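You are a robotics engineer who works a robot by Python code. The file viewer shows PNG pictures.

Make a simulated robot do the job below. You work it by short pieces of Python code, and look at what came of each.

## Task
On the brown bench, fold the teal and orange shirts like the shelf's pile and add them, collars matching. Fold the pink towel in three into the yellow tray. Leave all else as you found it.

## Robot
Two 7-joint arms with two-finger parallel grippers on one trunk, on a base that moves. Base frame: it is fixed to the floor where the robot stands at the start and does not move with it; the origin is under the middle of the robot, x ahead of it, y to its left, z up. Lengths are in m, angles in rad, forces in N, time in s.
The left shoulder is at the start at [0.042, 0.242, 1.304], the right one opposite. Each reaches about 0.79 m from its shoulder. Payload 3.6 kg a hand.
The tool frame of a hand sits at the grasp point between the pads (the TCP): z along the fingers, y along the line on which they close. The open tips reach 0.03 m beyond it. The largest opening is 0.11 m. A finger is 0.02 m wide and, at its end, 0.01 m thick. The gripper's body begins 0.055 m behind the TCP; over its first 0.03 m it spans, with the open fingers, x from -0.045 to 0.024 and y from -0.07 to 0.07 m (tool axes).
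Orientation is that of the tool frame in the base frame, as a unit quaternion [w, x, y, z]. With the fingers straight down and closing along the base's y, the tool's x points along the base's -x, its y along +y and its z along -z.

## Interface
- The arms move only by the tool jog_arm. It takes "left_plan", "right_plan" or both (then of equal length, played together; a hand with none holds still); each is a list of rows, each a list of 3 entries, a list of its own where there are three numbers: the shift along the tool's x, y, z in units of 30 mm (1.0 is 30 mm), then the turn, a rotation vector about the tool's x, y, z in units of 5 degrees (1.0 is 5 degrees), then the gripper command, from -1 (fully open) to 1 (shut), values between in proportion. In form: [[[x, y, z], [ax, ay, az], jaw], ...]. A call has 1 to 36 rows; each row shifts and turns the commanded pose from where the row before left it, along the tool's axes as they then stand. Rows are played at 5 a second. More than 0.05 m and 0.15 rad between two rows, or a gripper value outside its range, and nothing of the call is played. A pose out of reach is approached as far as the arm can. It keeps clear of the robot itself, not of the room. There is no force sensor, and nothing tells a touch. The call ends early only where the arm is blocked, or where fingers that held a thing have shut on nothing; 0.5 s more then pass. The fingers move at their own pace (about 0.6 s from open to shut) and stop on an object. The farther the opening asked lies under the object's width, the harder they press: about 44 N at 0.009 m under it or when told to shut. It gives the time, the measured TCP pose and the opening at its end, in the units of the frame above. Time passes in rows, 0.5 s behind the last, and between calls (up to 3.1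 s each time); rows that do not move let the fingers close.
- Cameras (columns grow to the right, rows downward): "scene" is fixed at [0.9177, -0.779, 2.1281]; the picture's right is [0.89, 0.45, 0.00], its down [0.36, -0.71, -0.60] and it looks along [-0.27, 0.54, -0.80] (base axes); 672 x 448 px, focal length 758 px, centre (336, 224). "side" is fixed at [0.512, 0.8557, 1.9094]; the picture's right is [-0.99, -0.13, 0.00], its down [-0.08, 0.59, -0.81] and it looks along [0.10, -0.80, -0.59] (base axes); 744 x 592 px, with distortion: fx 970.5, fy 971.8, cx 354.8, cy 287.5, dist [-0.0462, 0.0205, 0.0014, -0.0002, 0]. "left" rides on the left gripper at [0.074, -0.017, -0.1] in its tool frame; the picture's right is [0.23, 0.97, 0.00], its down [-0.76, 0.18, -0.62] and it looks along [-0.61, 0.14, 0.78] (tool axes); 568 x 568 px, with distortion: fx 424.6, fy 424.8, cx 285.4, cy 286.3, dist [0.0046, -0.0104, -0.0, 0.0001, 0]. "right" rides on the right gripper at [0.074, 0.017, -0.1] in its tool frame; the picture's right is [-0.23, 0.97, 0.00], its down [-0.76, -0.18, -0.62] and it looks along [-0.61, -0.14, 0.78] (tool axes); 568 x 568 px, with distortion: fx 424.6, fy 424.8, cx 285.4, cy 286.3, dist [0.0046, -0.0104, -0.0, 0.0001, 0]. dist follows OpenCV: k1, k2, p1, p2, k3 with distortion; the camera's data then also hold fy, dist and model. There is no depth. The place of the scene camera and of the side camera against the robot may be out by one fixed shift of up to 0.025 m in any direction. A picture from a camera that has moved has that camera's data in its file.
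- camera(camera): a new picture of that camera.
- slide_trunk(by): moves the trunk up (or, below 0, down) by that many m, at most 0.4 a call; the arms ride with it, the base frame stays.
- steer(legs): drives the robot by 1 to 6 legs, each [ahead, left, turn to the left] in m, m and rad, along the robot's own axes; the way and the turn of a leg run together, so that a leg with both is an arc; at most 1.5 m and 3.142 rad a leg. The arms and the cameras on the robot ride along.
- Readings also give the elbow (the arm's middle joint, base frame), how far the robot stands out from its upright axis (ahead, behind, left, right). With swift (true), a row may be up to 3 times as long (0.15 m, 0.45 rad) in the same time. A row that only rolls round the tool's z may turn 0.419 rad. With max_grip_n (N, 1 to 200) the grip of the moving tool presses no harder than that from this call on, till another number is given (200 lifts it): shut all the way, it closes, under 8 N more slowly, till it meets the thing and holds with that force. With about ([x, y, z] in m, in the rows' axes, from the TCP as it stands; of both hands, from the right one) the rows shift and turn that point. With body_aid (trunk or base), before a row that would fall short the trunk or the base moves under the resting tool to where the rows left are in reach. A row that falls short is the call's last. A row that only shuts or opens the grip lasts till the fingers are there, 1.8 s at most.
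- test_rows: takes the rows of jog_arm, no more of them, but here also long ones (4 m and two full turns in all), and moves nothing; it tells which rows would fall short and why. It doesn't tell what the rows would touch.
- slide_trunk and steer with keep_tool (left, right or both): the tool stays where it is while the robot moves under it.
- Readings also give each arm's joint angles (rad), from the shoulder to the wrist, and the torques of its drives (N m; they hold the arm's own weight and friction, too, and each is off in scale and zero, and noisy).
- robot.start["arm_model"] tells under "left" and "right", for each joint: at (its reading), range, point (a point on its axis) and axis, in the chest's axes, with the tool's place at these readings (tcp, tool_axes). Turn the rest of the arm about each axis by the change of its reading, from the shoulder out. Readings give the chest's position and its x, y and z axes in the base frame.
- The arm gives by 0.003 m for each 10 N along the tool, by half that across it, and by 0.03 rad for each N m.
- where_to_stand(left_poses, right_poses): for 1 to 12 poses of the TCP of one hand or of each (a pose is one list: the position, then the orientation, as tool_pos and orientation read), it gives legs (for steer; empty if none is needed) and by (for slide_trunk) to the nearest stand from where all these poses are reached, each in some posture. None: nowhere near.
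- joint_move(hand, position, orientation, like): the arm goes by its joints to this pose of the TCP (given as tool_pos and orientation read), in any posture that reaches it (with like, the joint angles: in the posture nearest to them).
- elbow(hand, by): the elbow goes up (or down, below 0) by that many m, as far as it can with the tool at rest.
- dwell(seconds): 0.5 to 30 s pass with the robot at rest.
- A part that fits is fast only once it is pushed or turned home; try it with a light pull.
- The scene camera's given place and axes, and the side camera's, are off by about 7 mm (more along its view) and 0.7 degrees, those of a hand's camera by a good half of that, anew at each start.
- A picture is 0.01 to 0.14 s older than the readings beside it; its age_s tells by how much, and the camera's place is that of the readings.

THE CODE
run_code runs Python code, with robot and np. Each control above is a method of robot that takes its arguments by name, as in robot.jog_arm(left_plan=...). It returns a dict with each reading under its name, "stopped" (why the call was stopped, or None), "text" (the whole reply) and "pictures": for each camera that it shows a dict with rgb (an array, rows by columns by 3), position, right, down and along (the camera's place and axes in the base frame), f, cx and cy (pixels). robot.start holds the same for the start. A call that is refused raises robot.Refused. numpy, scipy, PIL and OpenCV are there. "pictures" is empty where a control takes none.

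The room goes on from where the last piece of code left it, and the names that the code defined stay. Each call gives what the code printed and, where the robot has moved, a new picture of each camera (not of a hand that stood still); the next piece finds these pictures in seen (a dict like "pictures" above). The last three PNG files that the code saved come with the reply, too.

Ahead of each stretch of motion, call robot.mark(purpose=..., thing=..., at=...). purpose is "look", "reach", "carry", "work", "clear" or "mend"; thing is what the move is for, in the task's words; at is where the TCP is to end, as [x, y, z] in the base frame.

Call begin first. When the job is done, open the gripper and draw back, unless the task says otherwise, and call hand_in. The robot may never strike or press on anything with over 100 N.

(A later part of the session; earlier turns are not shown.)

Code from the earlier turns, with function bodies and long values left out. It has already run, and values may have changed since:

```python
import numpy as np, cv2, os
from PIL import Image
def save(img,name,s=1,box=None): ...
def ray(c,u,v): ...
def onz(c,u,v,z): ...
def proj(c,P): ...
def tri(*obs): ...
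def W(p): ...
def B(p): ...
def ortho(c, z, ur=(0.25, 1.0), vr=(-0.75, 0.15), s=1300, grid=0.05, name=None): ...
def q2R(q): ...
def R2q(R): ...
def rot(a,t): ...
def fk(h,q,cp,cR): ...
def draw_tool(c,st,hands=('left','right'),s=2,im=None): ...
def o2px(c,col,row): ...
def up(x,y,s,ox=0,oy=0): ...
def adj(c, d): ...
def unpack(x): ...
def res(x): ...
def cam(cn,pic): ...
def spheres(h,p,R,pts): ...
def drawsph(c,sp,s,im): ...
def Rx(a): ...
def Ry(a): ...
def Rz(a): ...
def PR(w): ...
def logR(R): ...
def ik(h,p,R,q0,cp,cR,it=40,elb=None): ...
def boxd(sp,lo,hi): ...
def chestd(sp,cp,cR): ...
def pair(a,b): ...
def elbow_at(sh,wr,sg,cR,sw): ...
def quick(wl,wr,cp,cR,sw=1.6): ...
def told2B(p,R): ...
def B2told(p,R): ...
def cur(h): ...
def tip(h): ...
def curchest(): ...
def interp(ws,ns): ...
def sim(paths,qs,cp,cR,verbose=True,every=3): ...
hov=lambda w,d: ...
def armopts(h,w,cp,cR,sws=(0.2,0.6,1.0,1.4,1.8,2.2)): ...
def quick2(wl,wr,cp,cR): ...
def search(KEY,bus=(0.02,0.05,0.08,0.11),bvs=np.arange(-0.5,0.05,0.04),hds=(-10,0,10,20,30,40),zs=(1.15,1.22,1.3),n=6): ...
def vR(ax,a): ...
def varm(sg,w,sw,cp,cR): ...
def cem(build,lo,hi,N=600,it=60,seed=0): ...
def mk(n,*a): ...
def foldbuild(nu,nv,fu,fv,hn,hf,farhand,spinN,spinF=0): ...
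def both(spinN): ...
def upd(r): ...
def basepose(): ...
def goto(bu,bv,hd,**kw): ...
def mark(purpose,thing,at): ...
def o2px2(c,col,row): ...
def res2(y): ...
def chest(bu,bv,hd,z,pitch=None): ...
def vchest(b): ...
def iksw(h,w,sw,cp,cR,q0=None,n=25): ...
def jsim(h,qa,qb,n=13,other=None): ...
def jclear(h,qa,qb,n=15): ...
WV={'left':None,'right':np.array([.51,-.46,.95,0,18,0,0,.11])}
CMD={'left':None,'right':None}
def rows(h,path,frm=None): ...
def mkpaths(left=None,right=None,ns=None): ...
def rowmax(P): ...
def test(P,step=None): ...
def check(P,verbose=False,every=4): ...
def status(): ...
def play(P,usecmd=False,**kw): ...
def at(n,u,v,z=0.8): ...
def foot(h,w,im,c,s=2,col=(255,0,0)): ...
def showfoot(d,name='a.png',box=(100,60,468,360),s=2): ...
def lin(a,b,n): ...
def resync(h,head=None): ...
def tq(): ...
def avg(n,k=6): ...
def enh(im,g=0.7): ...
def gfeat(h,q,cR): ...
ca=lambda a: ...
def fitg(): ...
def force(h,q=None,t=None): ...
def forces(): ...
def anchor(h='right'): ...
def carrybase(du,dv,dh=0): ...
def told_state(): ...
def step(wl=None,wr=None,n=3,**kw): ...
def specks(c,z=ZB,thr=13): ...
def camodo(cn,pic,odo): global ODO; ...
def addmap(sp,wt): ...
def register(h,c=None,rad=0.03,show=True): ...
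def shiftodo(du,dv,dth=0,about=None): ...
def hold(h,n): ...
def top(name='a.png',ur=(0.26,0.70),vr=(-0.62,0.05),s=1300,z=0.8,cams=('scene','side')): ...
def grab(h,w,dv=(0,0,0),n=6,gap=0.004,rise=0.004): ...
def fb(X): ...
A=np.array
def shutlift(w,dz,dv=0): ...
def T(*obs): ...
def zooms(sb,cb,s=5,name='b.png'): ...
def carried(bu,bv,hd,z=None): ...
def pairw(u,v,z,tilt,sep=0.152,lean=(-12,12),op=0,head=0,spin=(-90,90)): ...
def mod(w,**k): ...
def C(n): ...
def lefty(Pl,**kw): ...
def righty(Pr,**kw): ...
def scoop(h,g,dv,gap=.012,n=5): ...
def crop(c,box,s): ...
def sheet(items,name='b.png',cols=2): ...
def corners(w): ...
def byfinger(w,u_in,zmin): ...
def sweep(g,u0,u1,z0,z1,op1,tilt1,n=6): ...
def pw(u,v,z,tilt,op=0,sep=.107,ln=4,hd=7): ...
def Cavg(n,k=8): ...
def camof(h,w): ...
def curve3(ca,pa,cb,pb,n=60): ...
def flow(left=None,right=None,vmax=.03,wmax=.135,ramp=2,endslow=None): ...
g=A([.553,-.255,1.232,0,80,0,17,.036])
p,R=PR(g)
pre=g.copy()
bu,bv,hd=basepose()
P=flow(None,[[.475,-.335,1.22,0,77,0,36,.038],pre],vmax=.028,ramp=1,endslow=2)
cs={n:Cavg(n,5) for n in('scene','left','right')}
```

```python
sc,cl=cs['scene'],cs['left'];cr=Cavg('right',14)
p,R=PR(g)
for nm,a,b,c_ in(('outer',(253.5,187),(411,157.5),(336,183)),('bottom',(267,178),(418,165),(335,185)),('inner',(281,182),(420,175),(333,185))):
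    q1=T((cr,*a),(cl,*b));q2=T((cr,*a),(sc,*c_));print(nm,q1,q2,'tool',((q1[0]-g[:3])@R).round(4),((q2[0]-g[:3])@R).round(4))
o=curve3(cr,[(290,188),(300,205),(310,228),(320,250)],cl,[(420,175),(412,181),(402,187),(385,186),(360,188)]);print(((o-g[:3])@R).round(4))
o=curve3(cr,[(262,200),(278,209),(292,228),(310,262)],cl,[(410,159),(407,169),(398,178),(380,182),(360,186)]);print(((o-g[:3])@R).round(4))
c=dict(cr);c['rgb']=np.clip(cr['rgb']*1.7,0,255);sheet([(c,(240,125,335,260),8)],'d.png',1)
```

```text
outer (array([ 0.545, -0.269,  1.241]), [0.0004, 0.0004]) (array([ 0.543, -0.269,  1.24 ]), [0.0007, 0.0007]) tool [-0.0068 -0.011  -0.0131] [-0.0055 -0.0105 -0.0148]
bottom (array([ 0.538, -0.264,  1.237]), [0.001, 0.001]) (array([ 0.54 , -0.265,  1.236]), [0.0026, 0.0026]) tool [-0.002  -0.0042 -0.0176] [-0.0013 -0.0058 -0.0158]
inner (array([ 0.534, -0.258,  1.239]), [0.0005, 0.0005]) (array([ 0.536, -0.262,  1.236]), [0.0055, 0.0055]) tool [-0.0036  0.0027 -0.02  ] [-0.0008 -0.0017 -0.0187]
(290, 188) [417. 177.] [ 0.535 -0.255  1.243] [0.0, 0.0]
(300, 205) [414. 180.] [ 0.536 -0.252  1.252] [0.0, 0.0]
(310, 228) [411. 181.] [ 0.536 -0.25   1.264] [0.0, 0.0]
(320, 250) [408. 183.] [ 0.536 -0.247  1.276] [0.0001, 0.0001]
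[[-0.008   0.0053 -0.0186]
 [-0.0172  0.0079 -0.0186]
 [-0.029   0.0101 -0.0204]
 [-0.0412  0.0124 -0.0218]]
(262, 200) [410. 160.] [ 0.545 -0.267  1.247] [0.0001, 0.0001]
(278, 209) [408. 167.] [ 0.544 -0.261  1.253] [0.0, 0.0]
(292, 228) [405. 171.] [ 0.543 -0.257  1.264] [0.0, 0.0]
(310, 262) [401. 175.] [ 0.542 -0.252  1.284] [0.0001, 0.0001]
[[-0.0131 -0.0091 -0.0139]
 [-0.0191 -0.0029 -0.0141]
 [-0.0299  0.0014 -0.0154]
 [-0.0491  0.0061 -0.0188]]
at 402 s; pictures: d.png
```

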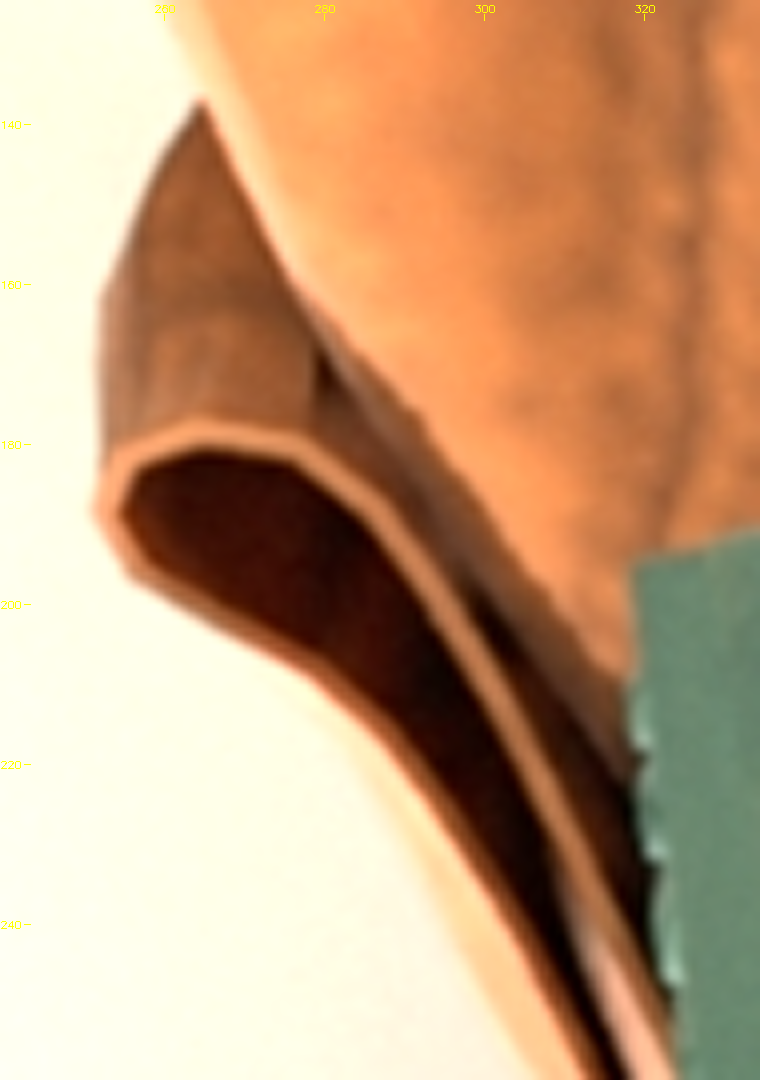

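```python
sil=[(318,213),(300,187),(277,160),(265,137),(240,85),(220,40)]
o=curve3(cr,sil,sc,[(336,158),(332,166),(323,184),(314,203),(308,214),(311,223)]);print(((o-g[:3])@R).round(4))
# the silhouette rays in tool axes: y at given depth
for x,y in sil[:4]:
    oo,rr=ray(cr,x,y);oo=(B(oo)-g[:3])@R;rr=B(rr)@R
    print((x,y),[(oo+rr*(zz-oo[2])/rr[2]).round(4).tolist() for zz in(-.05,-.035,-.02,0)])
print('armhole seam');o=curve3(cr,[(325,185),(327,150),(322,100),(310,40)],cl,[(408,189),(420,198),(435,201),(450,196),(464,188)]);print(((o-g[:3])@R).round(4))
```

```text
(318, 213) [334. 163.] [ 0.535 -0.245  1.258] [0.0001, 0.0001]
(300, 187) [328. 173.] [ 0.528 -0.252  1.242] [0.0002, 0.0002]
(277, 160) [324. 182.] [ 0.523 -0.26   1.228] [0.0003, 0.0003]
(265, 137) [321. 188.] [ 0.519 -0.264  1.217] [0.0003, 0.0003]
(240, 85) [316. 198.] [ 0.512 -0.269  1.198] [0.0, 0.0]
(220, 40) [313. 205.] [ 0.507 -0.272  1.184] [0.0002, 0.0002]
[[-0.0231  0.0152 -0.0189]
 [-0.0059  0.01   -0.0243]
 [ 0.0095  0.0043 -0.0292]
 [ 0.0208  0.0019 -0.0323]
 [ 0.041  -0.0011 -0.0363]
 [ 0.0559 -0.003  -0.0398]]
(318, 213) [[-0.0058, 0.0163, -0.05], [-0.0141, 0.0157, -0.035], [-0.0223, 0.0152, -0.02], [-0.0333, 0.0144, 0.0]]
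(300, 187) [[0.006, 0.0119, -0.05], [-0.001, 0.0109, -0.035], [-0.008, 0.0099, -0.02], [-0.0173, 0.0085, -0.0]]
(277, 160) [[0.0177, 0.0063, -0.05], [0.012, 0.0046, -0.035], [0.0062, 0.003, -0.02], [-0.0015, 0.0009, 0.0]]
(265, 137) [[0.0264, 0.0043, -0.05], [0.0215, 0.0024, -0.035], [0.0167, 0.0006, -0.02], [0.0102, -0.0018, 0.0]]
armhole seam
(325, 185) [416. 195.] [ 0.531 -0.24   1.245] [0.0, 0.0]
(327, 150) [427. 199.] [ 0.523 -0.239  1.229] [0.0, 0.0]
(322, 100) [435. 201.] [ 0.518 -0.239  1.21 ] [0.0001, 0.0001]
(310, 40) [435. 201.] [ 0.52  -0.239  1.19 ] [0.0002, 0.0002]
[[-0.0102  0.0207 -0.0188]
 [ 0.0067  0.0241 -0.0228]
 [ 0.0265  0.0254 -0.0244]
 [ 0.046   0.0248 -0.0191]]
at 402 s; pictures: none, as the robot has not moved
```

```python
p,R=PR(g)
g2=mod(g,spin=20,op=.03);g2[:3]+=R@A([-.0134,-.0074,.009])
a=g2.copy();a[:3]-=.042*R[:,2]
Pr=np.vstack([interp([WV['right'],a],[4]),[a],lin(a,g2,3)])
print(rowmax({'right':Pr}))
mark('reach','orange shirt hem corner',PR(g2)[0])
r=righty(Pr)
cs={n:Cavg(n,5) for n in('scene','left','right')}
sheet([(cs['right'],(170,100,400,330),3.8),(cs['left'],(340,120,520,290),5)],'e.png',2)
```

```text
{'right': (np.float64(0.014), np.float64(0.12))}
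left tip [ 0.5419 -0.2105  1.4937] err mm [0.  0.  0.3] deg [0. 0. 0.] grip 0.0029 elbow [0.22 0.05 1.62] q [2.37, 0.38, -2.05, 1.28, 2.57, -1.2, 2.58]
right tip [ 0.5666 -0.2592  1.2437] err mm [ 0.7 -0.4  0.2] deg [ 0.1  0.1 -0.1] grip 0.0306 elbow [ 0.25 -0.59  1.26] q [0.99, 0.3, -1.29, 1.7, 0.07, -1.2, 1.28]
t 404.1 chest [-0.026 -0.282  1.423]
at 407 s; pictures: scene, right, side, e.png
```

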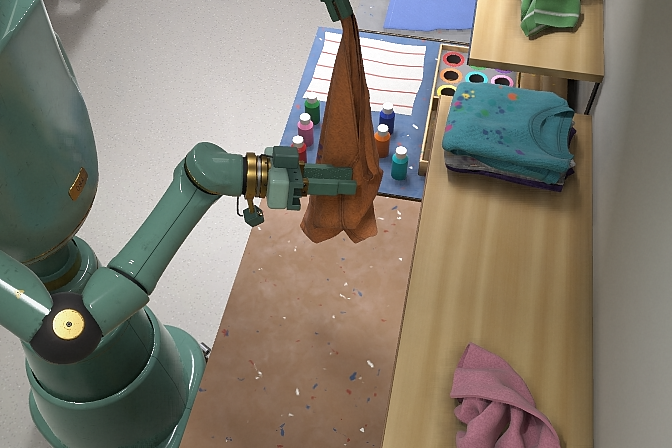

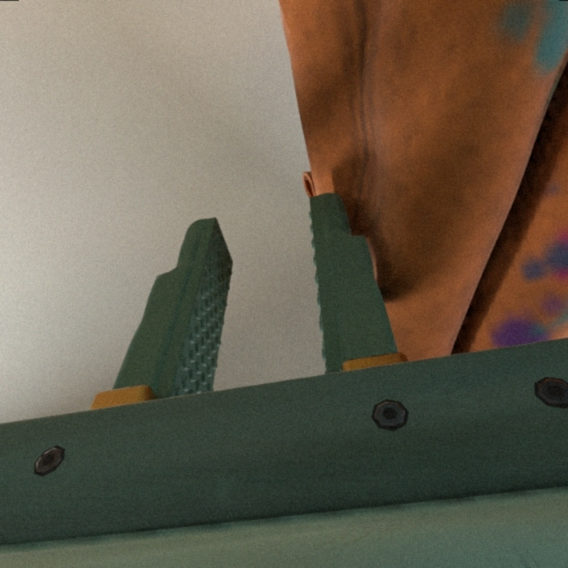

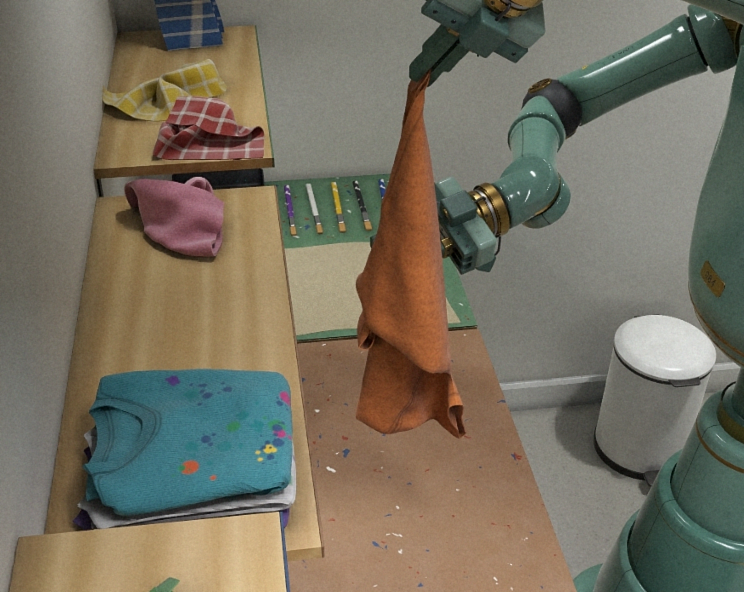

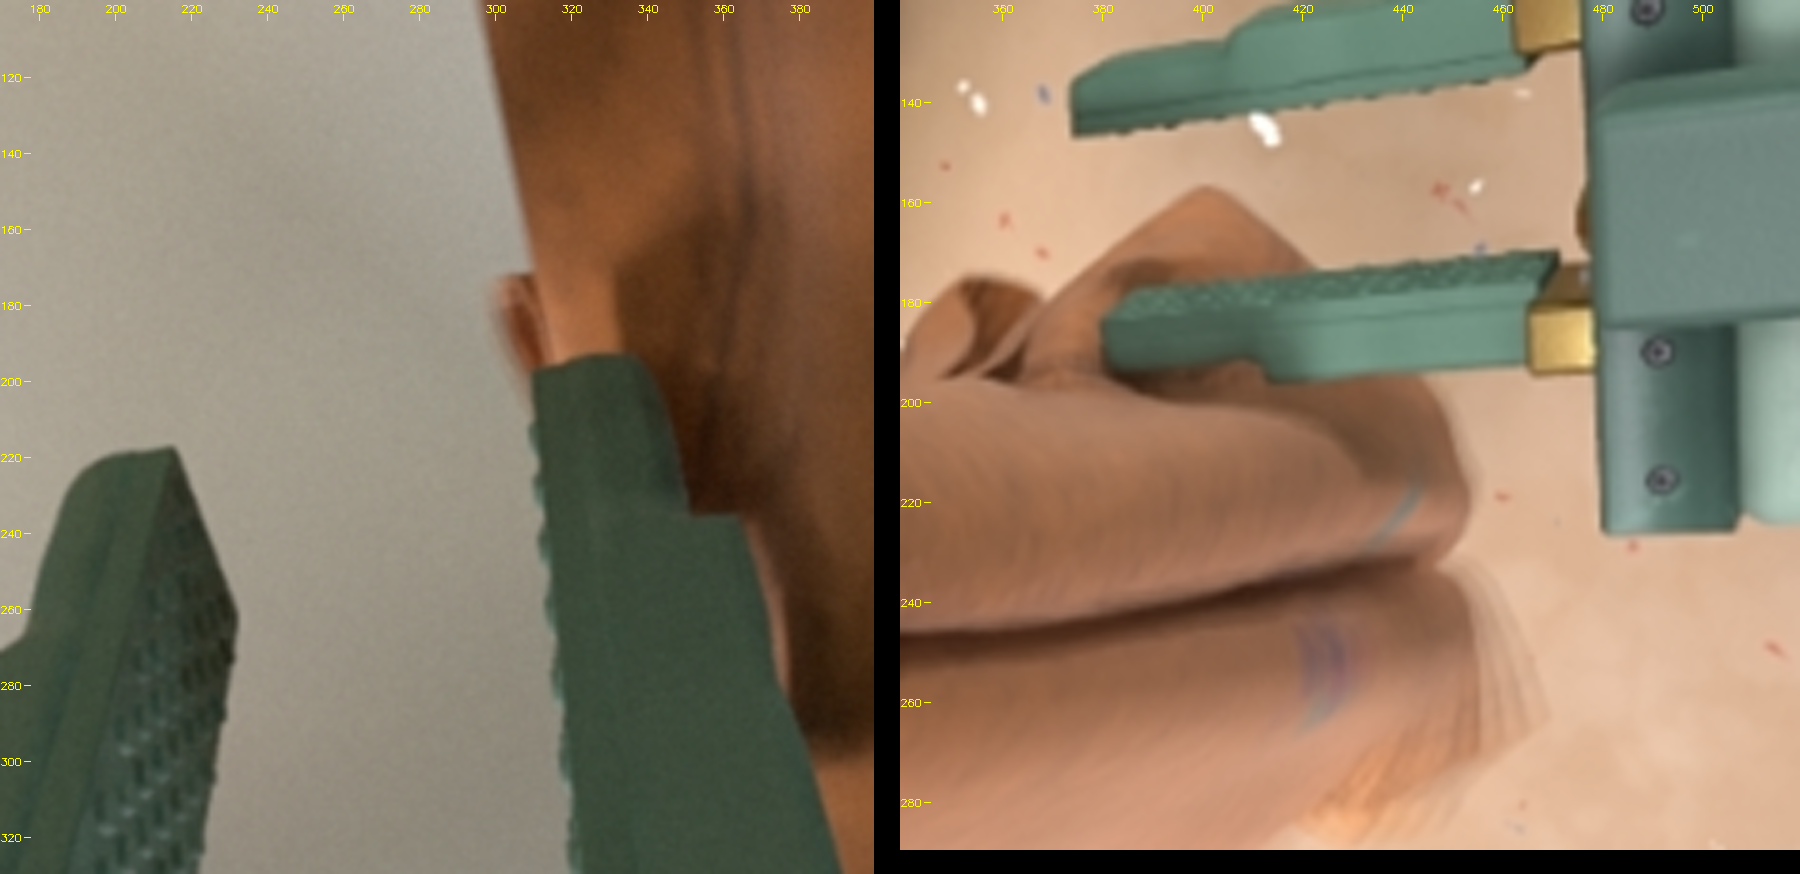

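```python
p,R=PR(g)
a=mod(g,spin=68,op=.026);a[:3]+=R@A([-.007,-.013,-.052])
Pr=flow(None,[a],vmax=.012,wmax=.135,ramp=1,endslow=1)['right'];print(len(Pr),rowmax({'right':Pr}))
check({'right':Pr},True,20)
mark('mend','orange shirt hem corner',PR(a)[0])
r=righty(Pr)
```

```text
8 {'right': (np.float64(0.009), np.float64(0.12))}
0  r q[ 1.   0.3 -1.3  1.7  0.1 -1.2  1.2] e0.000 el[ 0.25 -0.59  1.26] d0.44
7  r q[ 1.2  0.4 -1.6  2.   0.2 -1.5  0.8] e0.000 el[ 0.26 -0.63  1.3 ] d0.38
close: {}
left tip [ 0.5419 -0.2105  1.4936] err mm [0.  0.  0.2] deg [0. 0. 0.] grip 0.0029 elbow [0.22 0.05 1.62] q [2.37, 0.38, -2.06, 1.28, 2.57, -1.2, 2.58]
right tip [ 0.509  -0.2827  1.2484] err mm [ 0.  -0.6  0.4] deg [-0.3 -0.3 -0. ] grip 0.0277 elbow [ 0.26 -0.63  1.3 ] q [1.16, 0.44, -1.56, 1.97, 0.17, -1.46, 0.75]
t 408.9 chest [-0.026 -0.282  1.424]
at 409 s; pictures: scene, right, side
```

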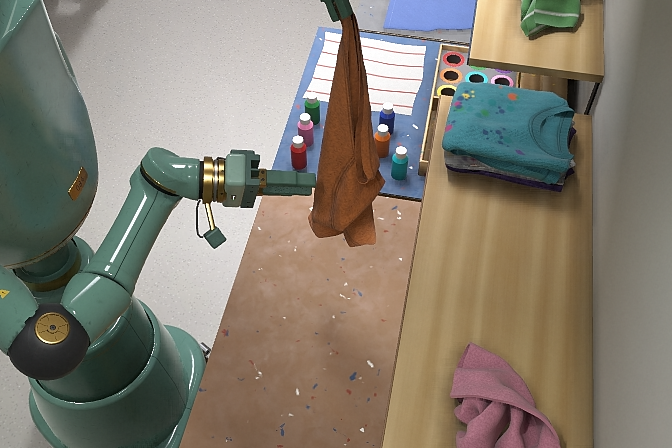

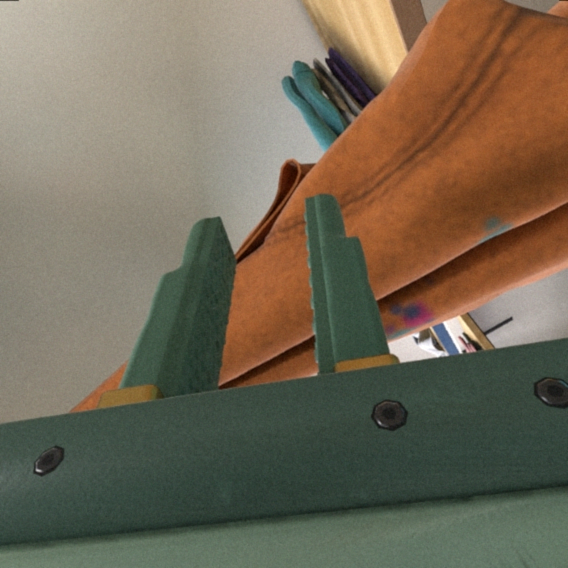

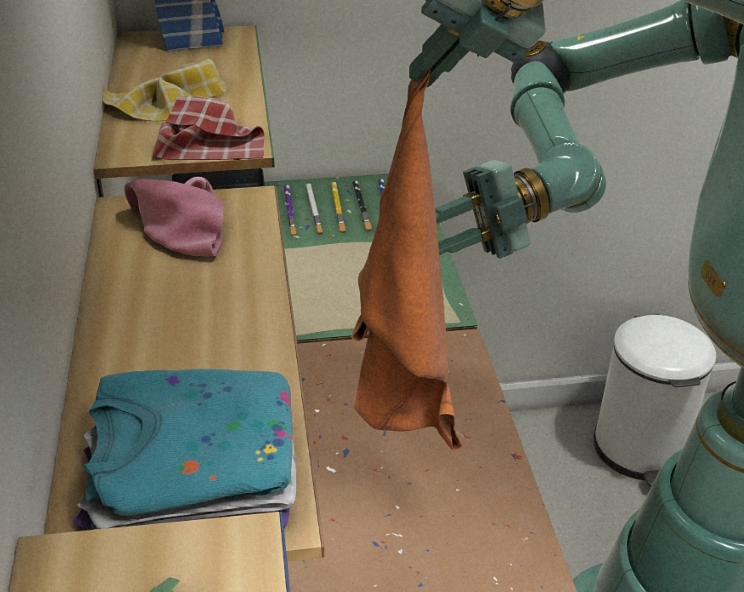

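```python
ims=[];ts=[]
for i in range(12):
    rr=robot.camera(camera='right');ims.append(rr['pictures']['right']['rgb']);ts.append(rr.get('time'))
print(ts)
Image.fromarray(np.hstack([enh(ims[i],.9)[60:330,170:420] for i in(0,4,8,11)])).resize((1800,486)).save('d.png')
```

```text
[None, None, None, None, None, None, None, None, None, None, None, None]
at 410 s; pictures: d.png
```

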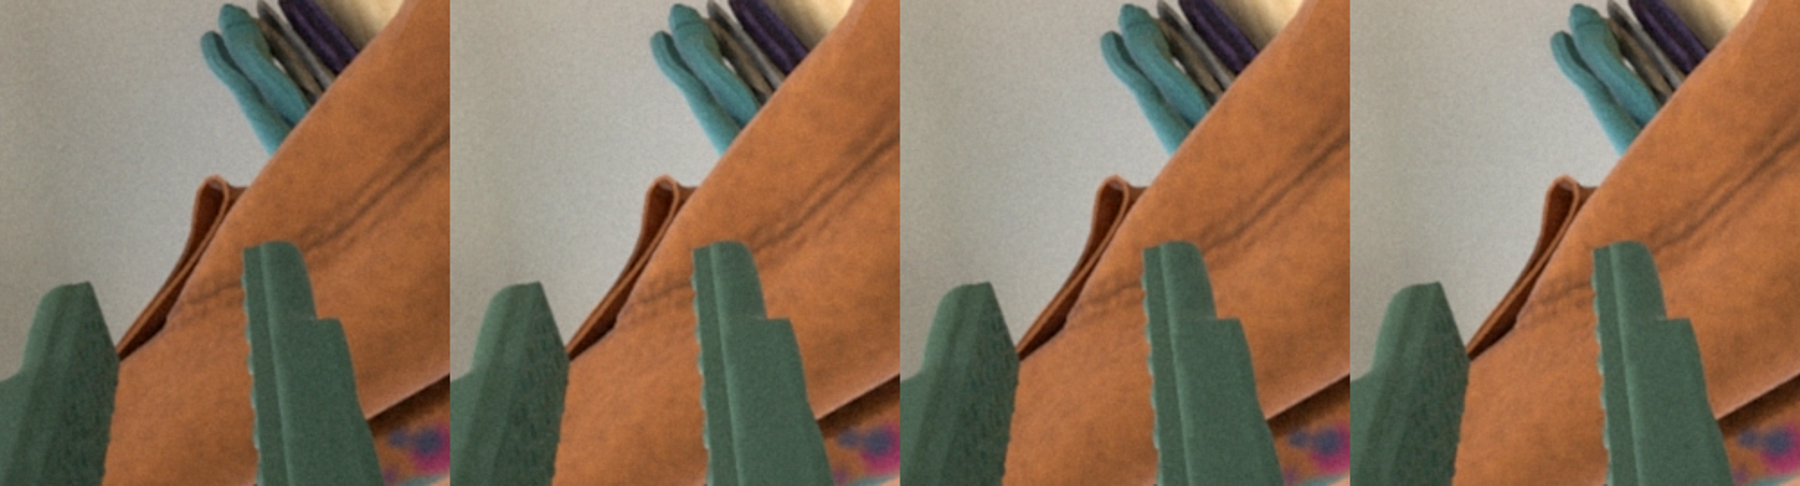

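```python
a0=C('left');r=upd(robot.dwell(seconds=3));cs={n:Cavg(n,5) for n in('scene','left','right')}
sheet([(a0,(300,120,500,290),4),(cs['left'],(300,120,500,290),4),(cs['right'],(220,120,350,280),5),(cs['scene'],(300,130,400,255),6)],'e.png',2)
```

```text
at 414 s; pictures: scene, side, e.png
```

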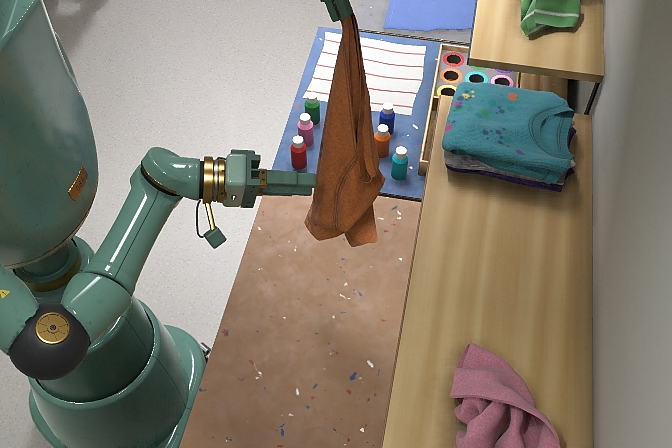

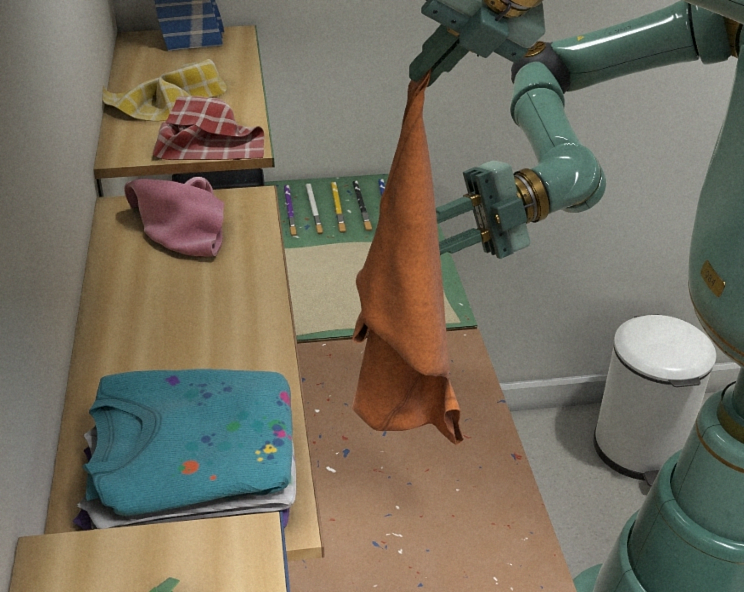

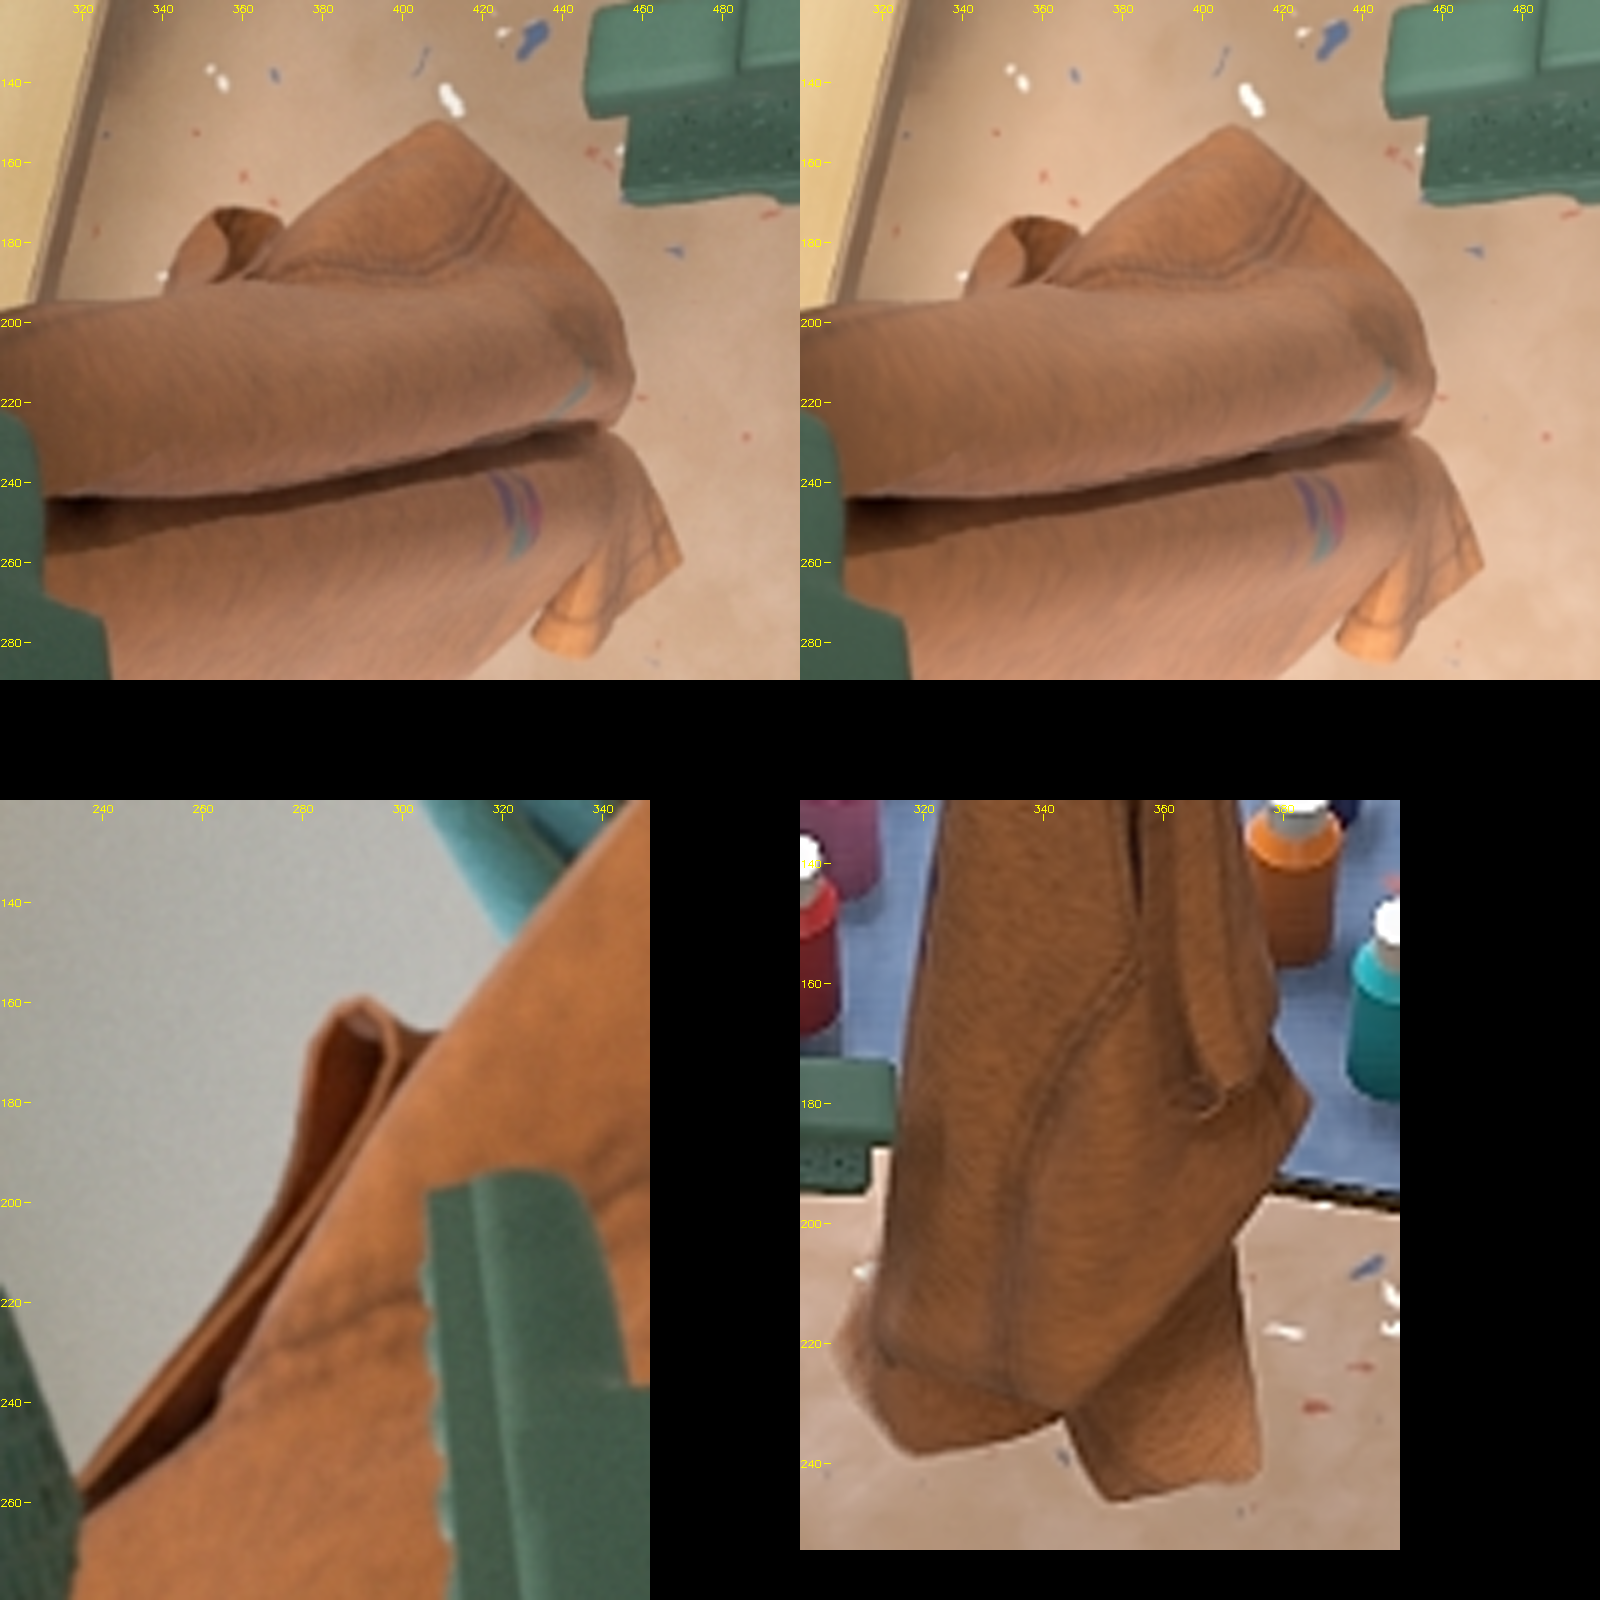

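```python
sc,cl,cr=cs['scene'],cs['left'],cs['right']
print('outer',T((cr,283,167),(cl,352,175)),T((cr,283,167),(sc,370,178)))
print('tip',T((cr,291,160),(cl,359,174)),T((cr,291,160),(sc,369,181)))
print('inner',T((cr,298,171),(cl,369,177)),T((cr,298,171),(sc,363,181)))
g=A([.596,-.226,1.243,68,82,0,70,.028]);p,R=PR(g);pre=g.copy();pre[:3]-=.065*R[:,2]
P=flow(None,[[.53,-.305,1.25,68,81,0,45,.028],pre],vmax=.02,ramp=1,endslow=1);P['left']=hold('left',len(P['right']));check(P,True,4);print(len(P['left']),rowmax(P))
```

```text
outer (array([ 0.593, -0.242,  1.237]), [0.0023, 0.0023]) (array([ 0.59 , -0.243,  1.236]), [0.0013, 0.0013])
tip (array([ 0.588, -0.245,  1.231]), [0.0018, 0.0018]) (array([ 0.589, -0.244,  1.23 ]), [0.0014, 0.0014])
inner (array([ 0.578, -0.245,  1.231]), [0.0019, 0.0019]) (array([ 0.579, -0.244,  1.229]), [0.0025, 0.0025])
0  l q[ 2.4  0.4 -2.1  1.3  2.6 -1.2  2.6] e0.000 el[0.22 0.05 1.62] d0.52 r q[ 1.2  0.5 -1.6  2.   0.1 -1.3  0.7] e0.000 el[ 0.26 -0.65  1.31] d0.38
4  l q[ 2.4  0.4 -2.1  1.3  2.6 -1.2  2.6] e0.000 el[0.22 0.05 1.62] d0.52 r q[ 1.3  0.7 -1.6  1.7 -0.4 -0.2  0.7] e0.000 el[ 0.24 -0.7   1.34] d0.44
7  l q[ 2.4  0.4 -2.1  1.3  2.6 -1.2  2.6] e0.000 el[0.22 0.05 1.62] d0.52 r q[ 1.2  0.5 -1.3  1.2 -0.7  0.6  0.3] e0.000 el[ 0.26 -0.65  1.31] d0.53
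close: {}
8 {'right': (np.float64(0.02), np.float64(0.134)), 'left': (np.float64(0.0), np.float64(0.0))}
at 414 s; pictures: none, as the robot has not moved
```

```python
g=A([.597,-.226,1.238,68,84,0,70,.028]);p,R=PR(g);pre=g.copy();pre[:3]-=.06*R[:,2]
P=flow(None,[[.535,-.303,1.247,68,82,0,45,.028],pre],vmax=.02,ramp=1,endslow=1);P['left']=hold('left',len(P['right']))
mark('reach','orange shirt hem corner',p)
r=play(P,usecmd=True)
```

```text
left tip [ 0.542  -0.2106  1.4936] err mm [ 0.1 -0.1  0.2] deg [0. 0. 0.] grip 0.0029 elbow [0.22 0.05 1.62] q [2.37, 0.38, -2.05, 1.28, 2.57, -1.2, 2.58]
right tip [ 0.5767 -0.2823  1.2441] err mm [ 0.2 -0.3 -0.2] deg [0.  0.  0.1] grip 0.0277 elbow [ 0.25 -0.64  1.3 ] q [1.1, 0.46, -1.2, 1.17, -0.74, 0.68, 0.27]
t 415.8 chest [-0.026 -0.282  1.423]
at 416 s; pictures: scene, right, side
```

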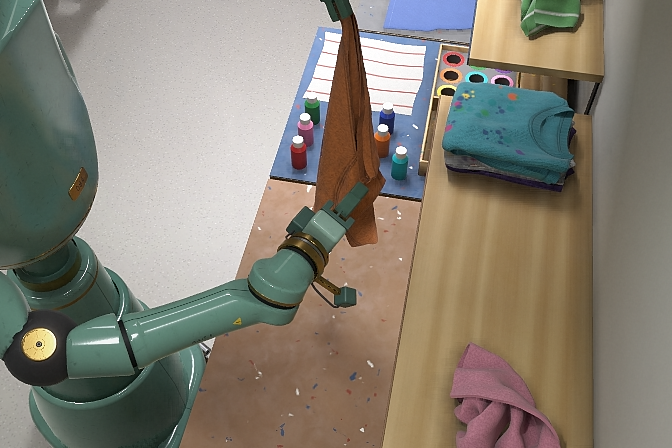

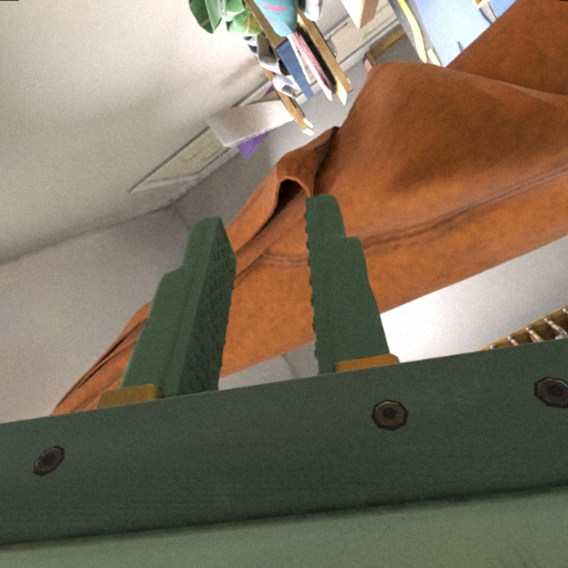

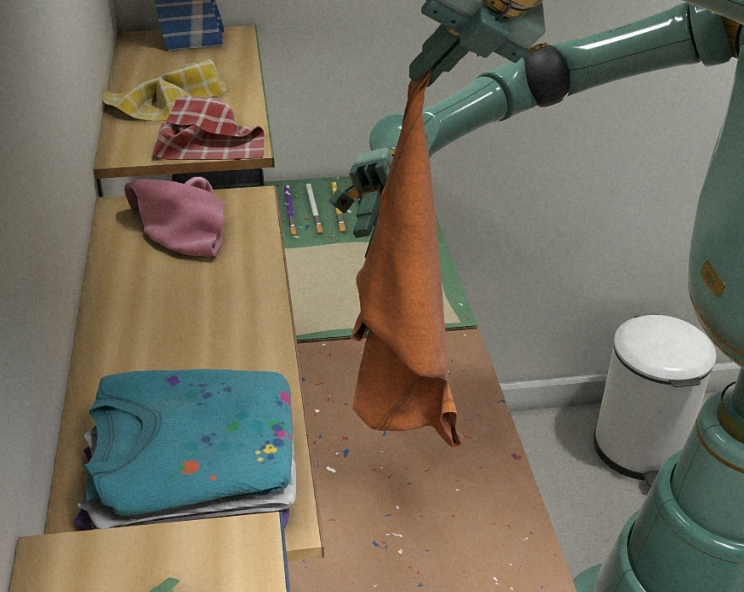

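```python
cs={n:Cavg(n,6) for n in('scene','left','right')}
showfoot({'right':g},'d.png',box=(170,70,400,300),s=4)
c=dict(cs['right']);c['rgb']=np.clip(c['rgb']*1.3,0,255)
sheet([(c,(210,110,340,260),6),(cs['left'],(310,110,430,230),7)],'e.png',2)
```

```text
at 417 s; pictures: d.png, e.png
```

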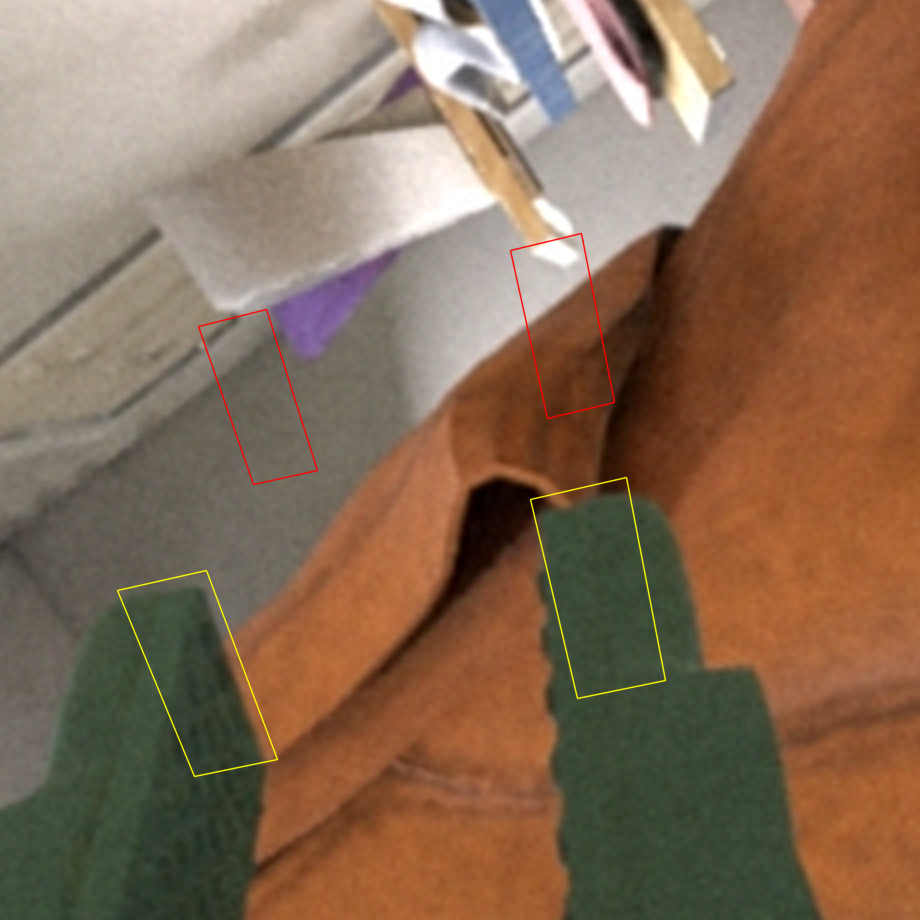

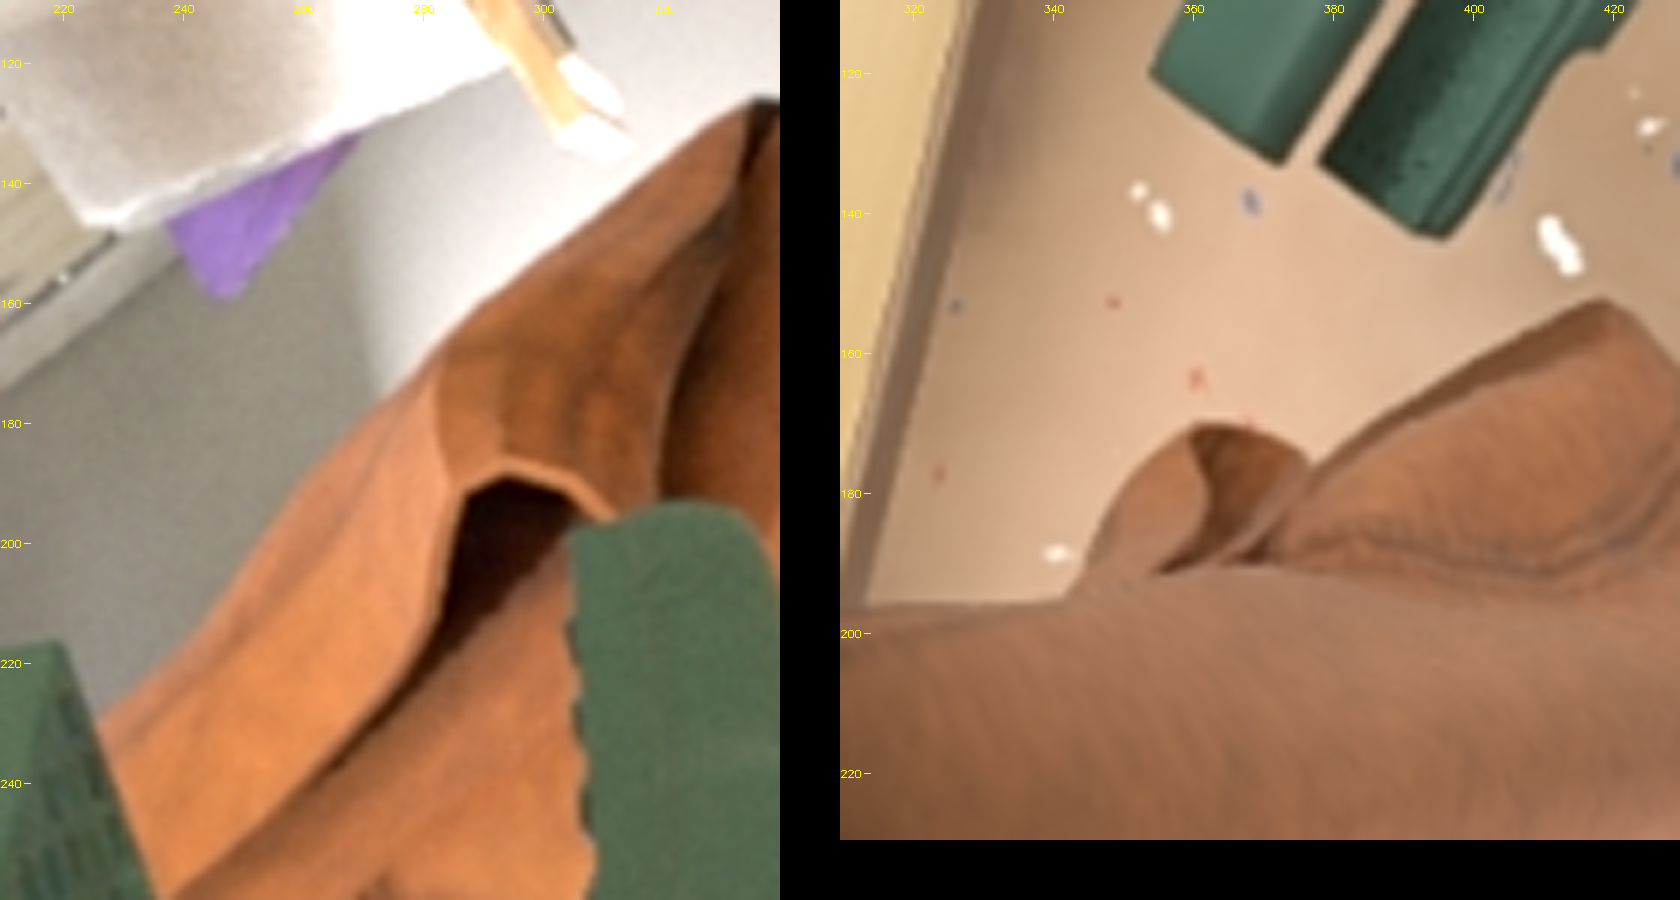

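```python
sc,cl,cr=cs['scene'],cs['left'],cs['right']
p,R=PR(g);tl=lambda o:((A(o)-g[:3])@R).round(4)
o=curve3(cr,[(265,232),(282,212),(286,192)],cl,[(355,191),(361,186),(362,180),(359,172)]);print(tl(o))
o=curve3(cr,[(286,191),(294,187),(305,191),(312,196)],cl,[(359,172),(363,170),(370,171),(377,176),(372,183)]);print(tl(o))
print('seam/stitch');o=curve3(cr,[(282,168),(300,151),(320,135)],cl,[(359,171),(352,175),(346,185),(343,193)]);print(tl(o))
a0=C('left');print(np.abs(a0['rgb'][160:200,330:390].astype(float)-cl['rgb'][160:200,330:390]).mean())
```

```text
(265, 232) [361. 186.] [ 0.575 -0.237  1.258] [0.0022, 0.0022]
(282, 212) [361. 186.] [ 0.578 -0.237  1.246] [0.0023, 0.0023]
(286, 192) [361. 186.] [ 0.582 -0.237  1.239] [0.0001, 0.0001]
[[-0.0225 -0.0106 -0.0195]
 [-0.0155 -0.0009 -0.0172]
 [-0.0093  0.0042 -0.0151]]
(286, 191) [365. 170.] [ 0.583 -0.251  1.237] [0.0, 0.0]
(294, 187) [367. 171.] [ 0.582 -0.251  1.233] [0.0001, 0.0001]
(305, 191) [371. 172.] [ 0.579 -0.251  1.23 ] [0.0001, 0.0001]
(312, 196) [374. 181.] [ 0.575 -0.244  1.23 ] [0.0, 0.0]
[[-0.0028  0.0057 -0.028 ]
 [-0.0018  0.0092 -0.0281]
 [-0.0041  0.0133 -0.0288]
 [-0.0099  0.0154 -0.0234]]
seam/stitch
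(282, 168) [357. 172.] [ 0.591 -0.248  1.233] [0.0, 0.0]
(300, 151) [359. 171.] [ 0.592 -0.25   1.223] [0.0, 0.0]
(320, 135) [359. 171.] [ 0.594 -0.25   1.214] [0.0011, 0.0011]
[[ 0.0045  0.0058 -0.0218]
 [ 0.0099  0.0146 -0.0222]
 [ 0.0147  0.0228 -0.0208]]
10.481550925925925
at 417 s; pictures: none, as the robot has not moved
```

```python
cr=C('right');cl=C('left')
def rays(c,pts,g,zs):
    p,R=PR(g)
    for x,y in pts:
        oo,rr=ray(c,x,y);oo=(B(oo)-g[:3])@R;rr=B(rr)@R
        print((x,y),[((oo+rr*(zz-oo[2])/rr[2])*1000).round(1).tolist() for zz in zs])
rays(cr,[(286,191),(294,187),(305,191),(305,172),(312,160),(322,148),(320,185),(326,160),(282,168),(282,212)],g,(-.03,-.02,-.01,0,.01))
c=dict(cr);c['rgb']=np.clip(c['rgb']*1.3,0,255)
sheet([(c,(210,110,340,260),6),(cl,(310,110,430,230),7)],'e.png',2)
```

```text
(286, 191) [[-1.9, 5.9, -30.0], [-6.6, 4.9, -20.0], [-11.4, 3.8, -10.0], [-16.1, 2.7, 0.0], [-20.9, 1.7, 10.0]]
(294, 187) [[-0.9, 9.5, -30.0], [-5.6, 8.6, -20.0], [-10.3, 7.8, -10.0], [-15.0, 6.9, 0.0], [-19.7, 6.1, 10.0]]
(305, 191) [[-3.7, 13.4, -30.0], [-8.6, 12.8, -20.0], [-13.4, 12.2, -10.0], [-18.3, 11.6, -0.0], [-23.2, 11.0, 10.0]]
(305, 172) [[4.2, 15.0, -30.0], [-0.1, 14.6, -20.0], [-4.5, 14.1, -10.0], [-8.9, 13.6, 0.0], [-13.3, 13.1, 10.0]]
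(312, 160) [[8.4, 18.7, -30.0], [4.2, 18.4, -20.0], [0.1, 18.2, -10.0], [-4.0, 17.9, 0.0], [-8.1, 17.6, 10.0]]
(322, 148) [[12.1, 23.3, -30.0], [8.2, 23.3, -20.0], [4.3, 23.3, -10.0], [0.4, 23.4, 0.0], [-3.4, 23.4, 10.0]]
(320, 185) [[-2.6, 19.8, -30.0], [-7.4, 19.6, -20.0], [-12.2, 19.4, -10.0], [-17.0, 19.2, 0.0], [-21.8, 19.0, 10.0]]
(326, 160) [[7.1, 23.9, -30.0], [2.9, 24.0, -20.0], [-1.3, 24.1, -10.0], [-5.5, 24.1, 0.0], [-9.7, 24.2, 10.0]]
(282, 168) [[7.9, 6.7, -30.0], [3.8, 5.7, -20.0], [-0.3, 4.6, -10.0], [-4.5, 3.6, 0.0], [-8.6, 2.6, 10.0]]
(282, 212) [[-10.7, 2.1, -30.0], [-16.1, 0.8, -20.0], [-21.4, -0.5, -10.0], [-26.7, -1.8, 0.0], [-32.0, -3.1, 10.0]]
at 417 s; pictures: e.png
```

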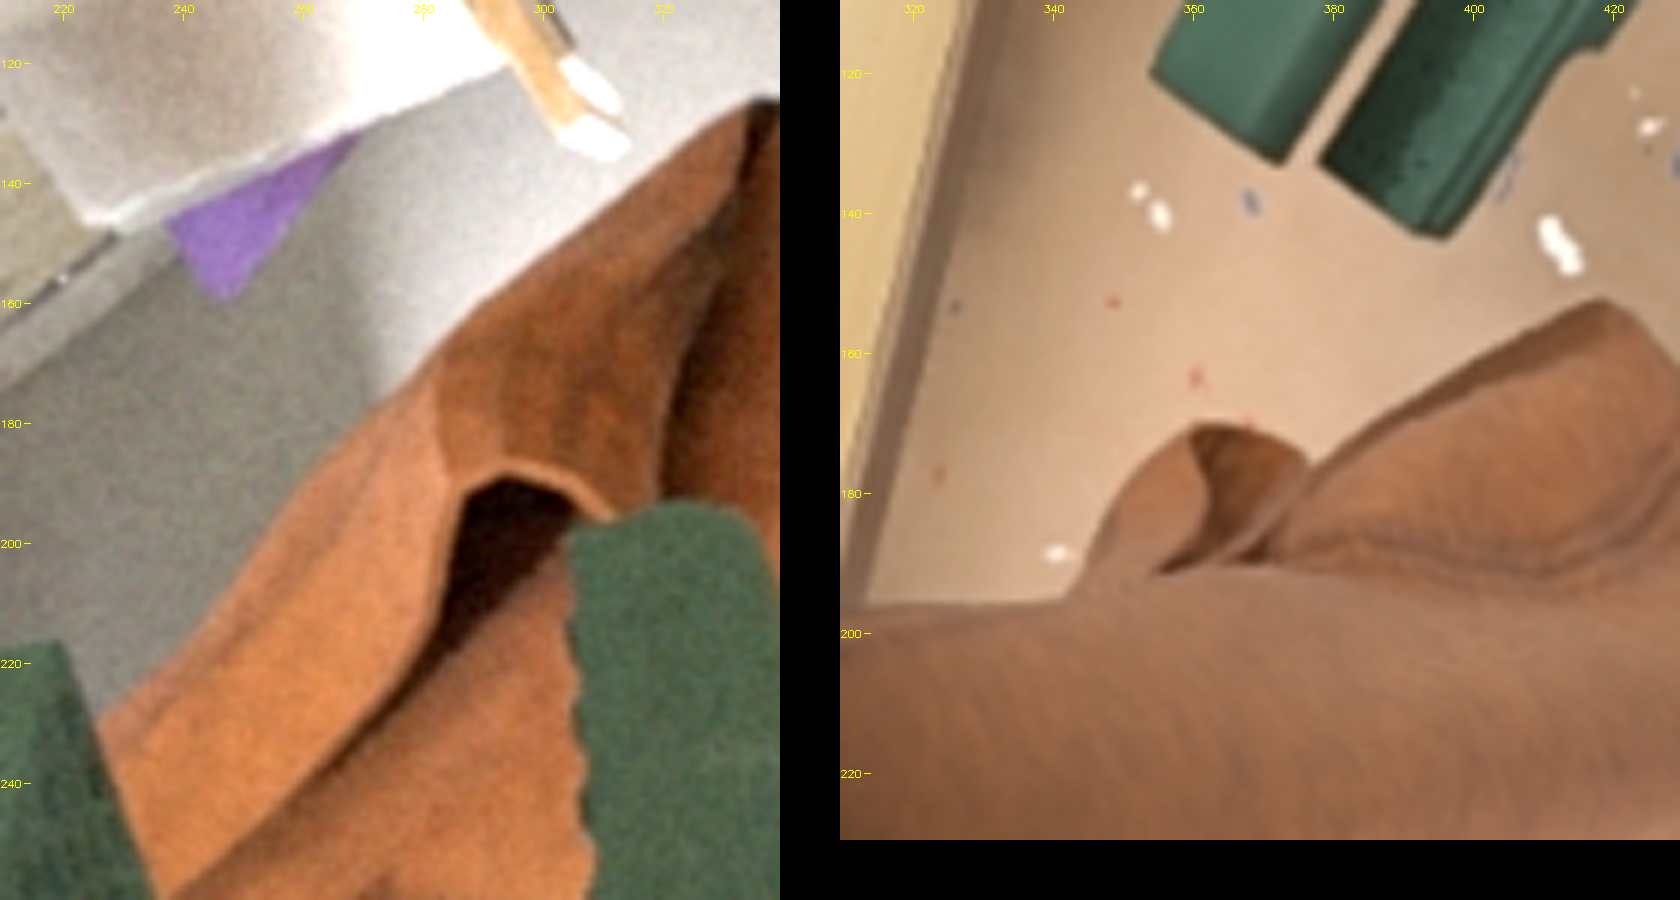

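```python
p,R=PR(g)
g2=g.copy();g2[:3]+=R@A([-.001,.007,-.003])
a=g2.copy();a[:3]-=.035*R[:,2]
e=mod(g2,op=.011);e[:3]+=R@A([-.0045,.0005,0])
Pr=np.vstack([interp([WV['right'],a,g2],[2,4]),lin(g2,e,3),[mod(e,op=0)]*2]);print(rowmax({'right':Pr}))
mark('reach','orange shirt hem corner',PR(e)[0])
r=righty(Pr)
cs={n:Cavg(n,4) for n in('scene','left','right')}
sheet([(cs['right'],(190,110,360,290),5),(cs['left'],(300,110,450,260),6)],'e.png',2)
```

```text
{'right': (np.float64(0.014), np.float64(0.002))}
left tip [ 0.542  -0.2105  1.4936] err mm [ 0.1 -0.   0.2] deg [0. 0. 0.] grip 0.0029 elbow [0.22 0.05 1.62] q [2.37, 0.38, -2.05, 1.28, 2.57, -1.2, 2.58]
right tip [ 0.5892 -0.2273  1.2333] err mm [ 0.8 -0.7 -0.2] deg [ 0.1 -0.1  0. ] grip 0.0022 elbow [ 0.27 -0.59  1.29] q [1.11, 0.28, -1.21, 1.0, -0.75, 0.66, 0.24]
t 421.2 chest [-0.026 -0.282  1.423]
at 421 s; pictures: scene, right, side, e.png
```

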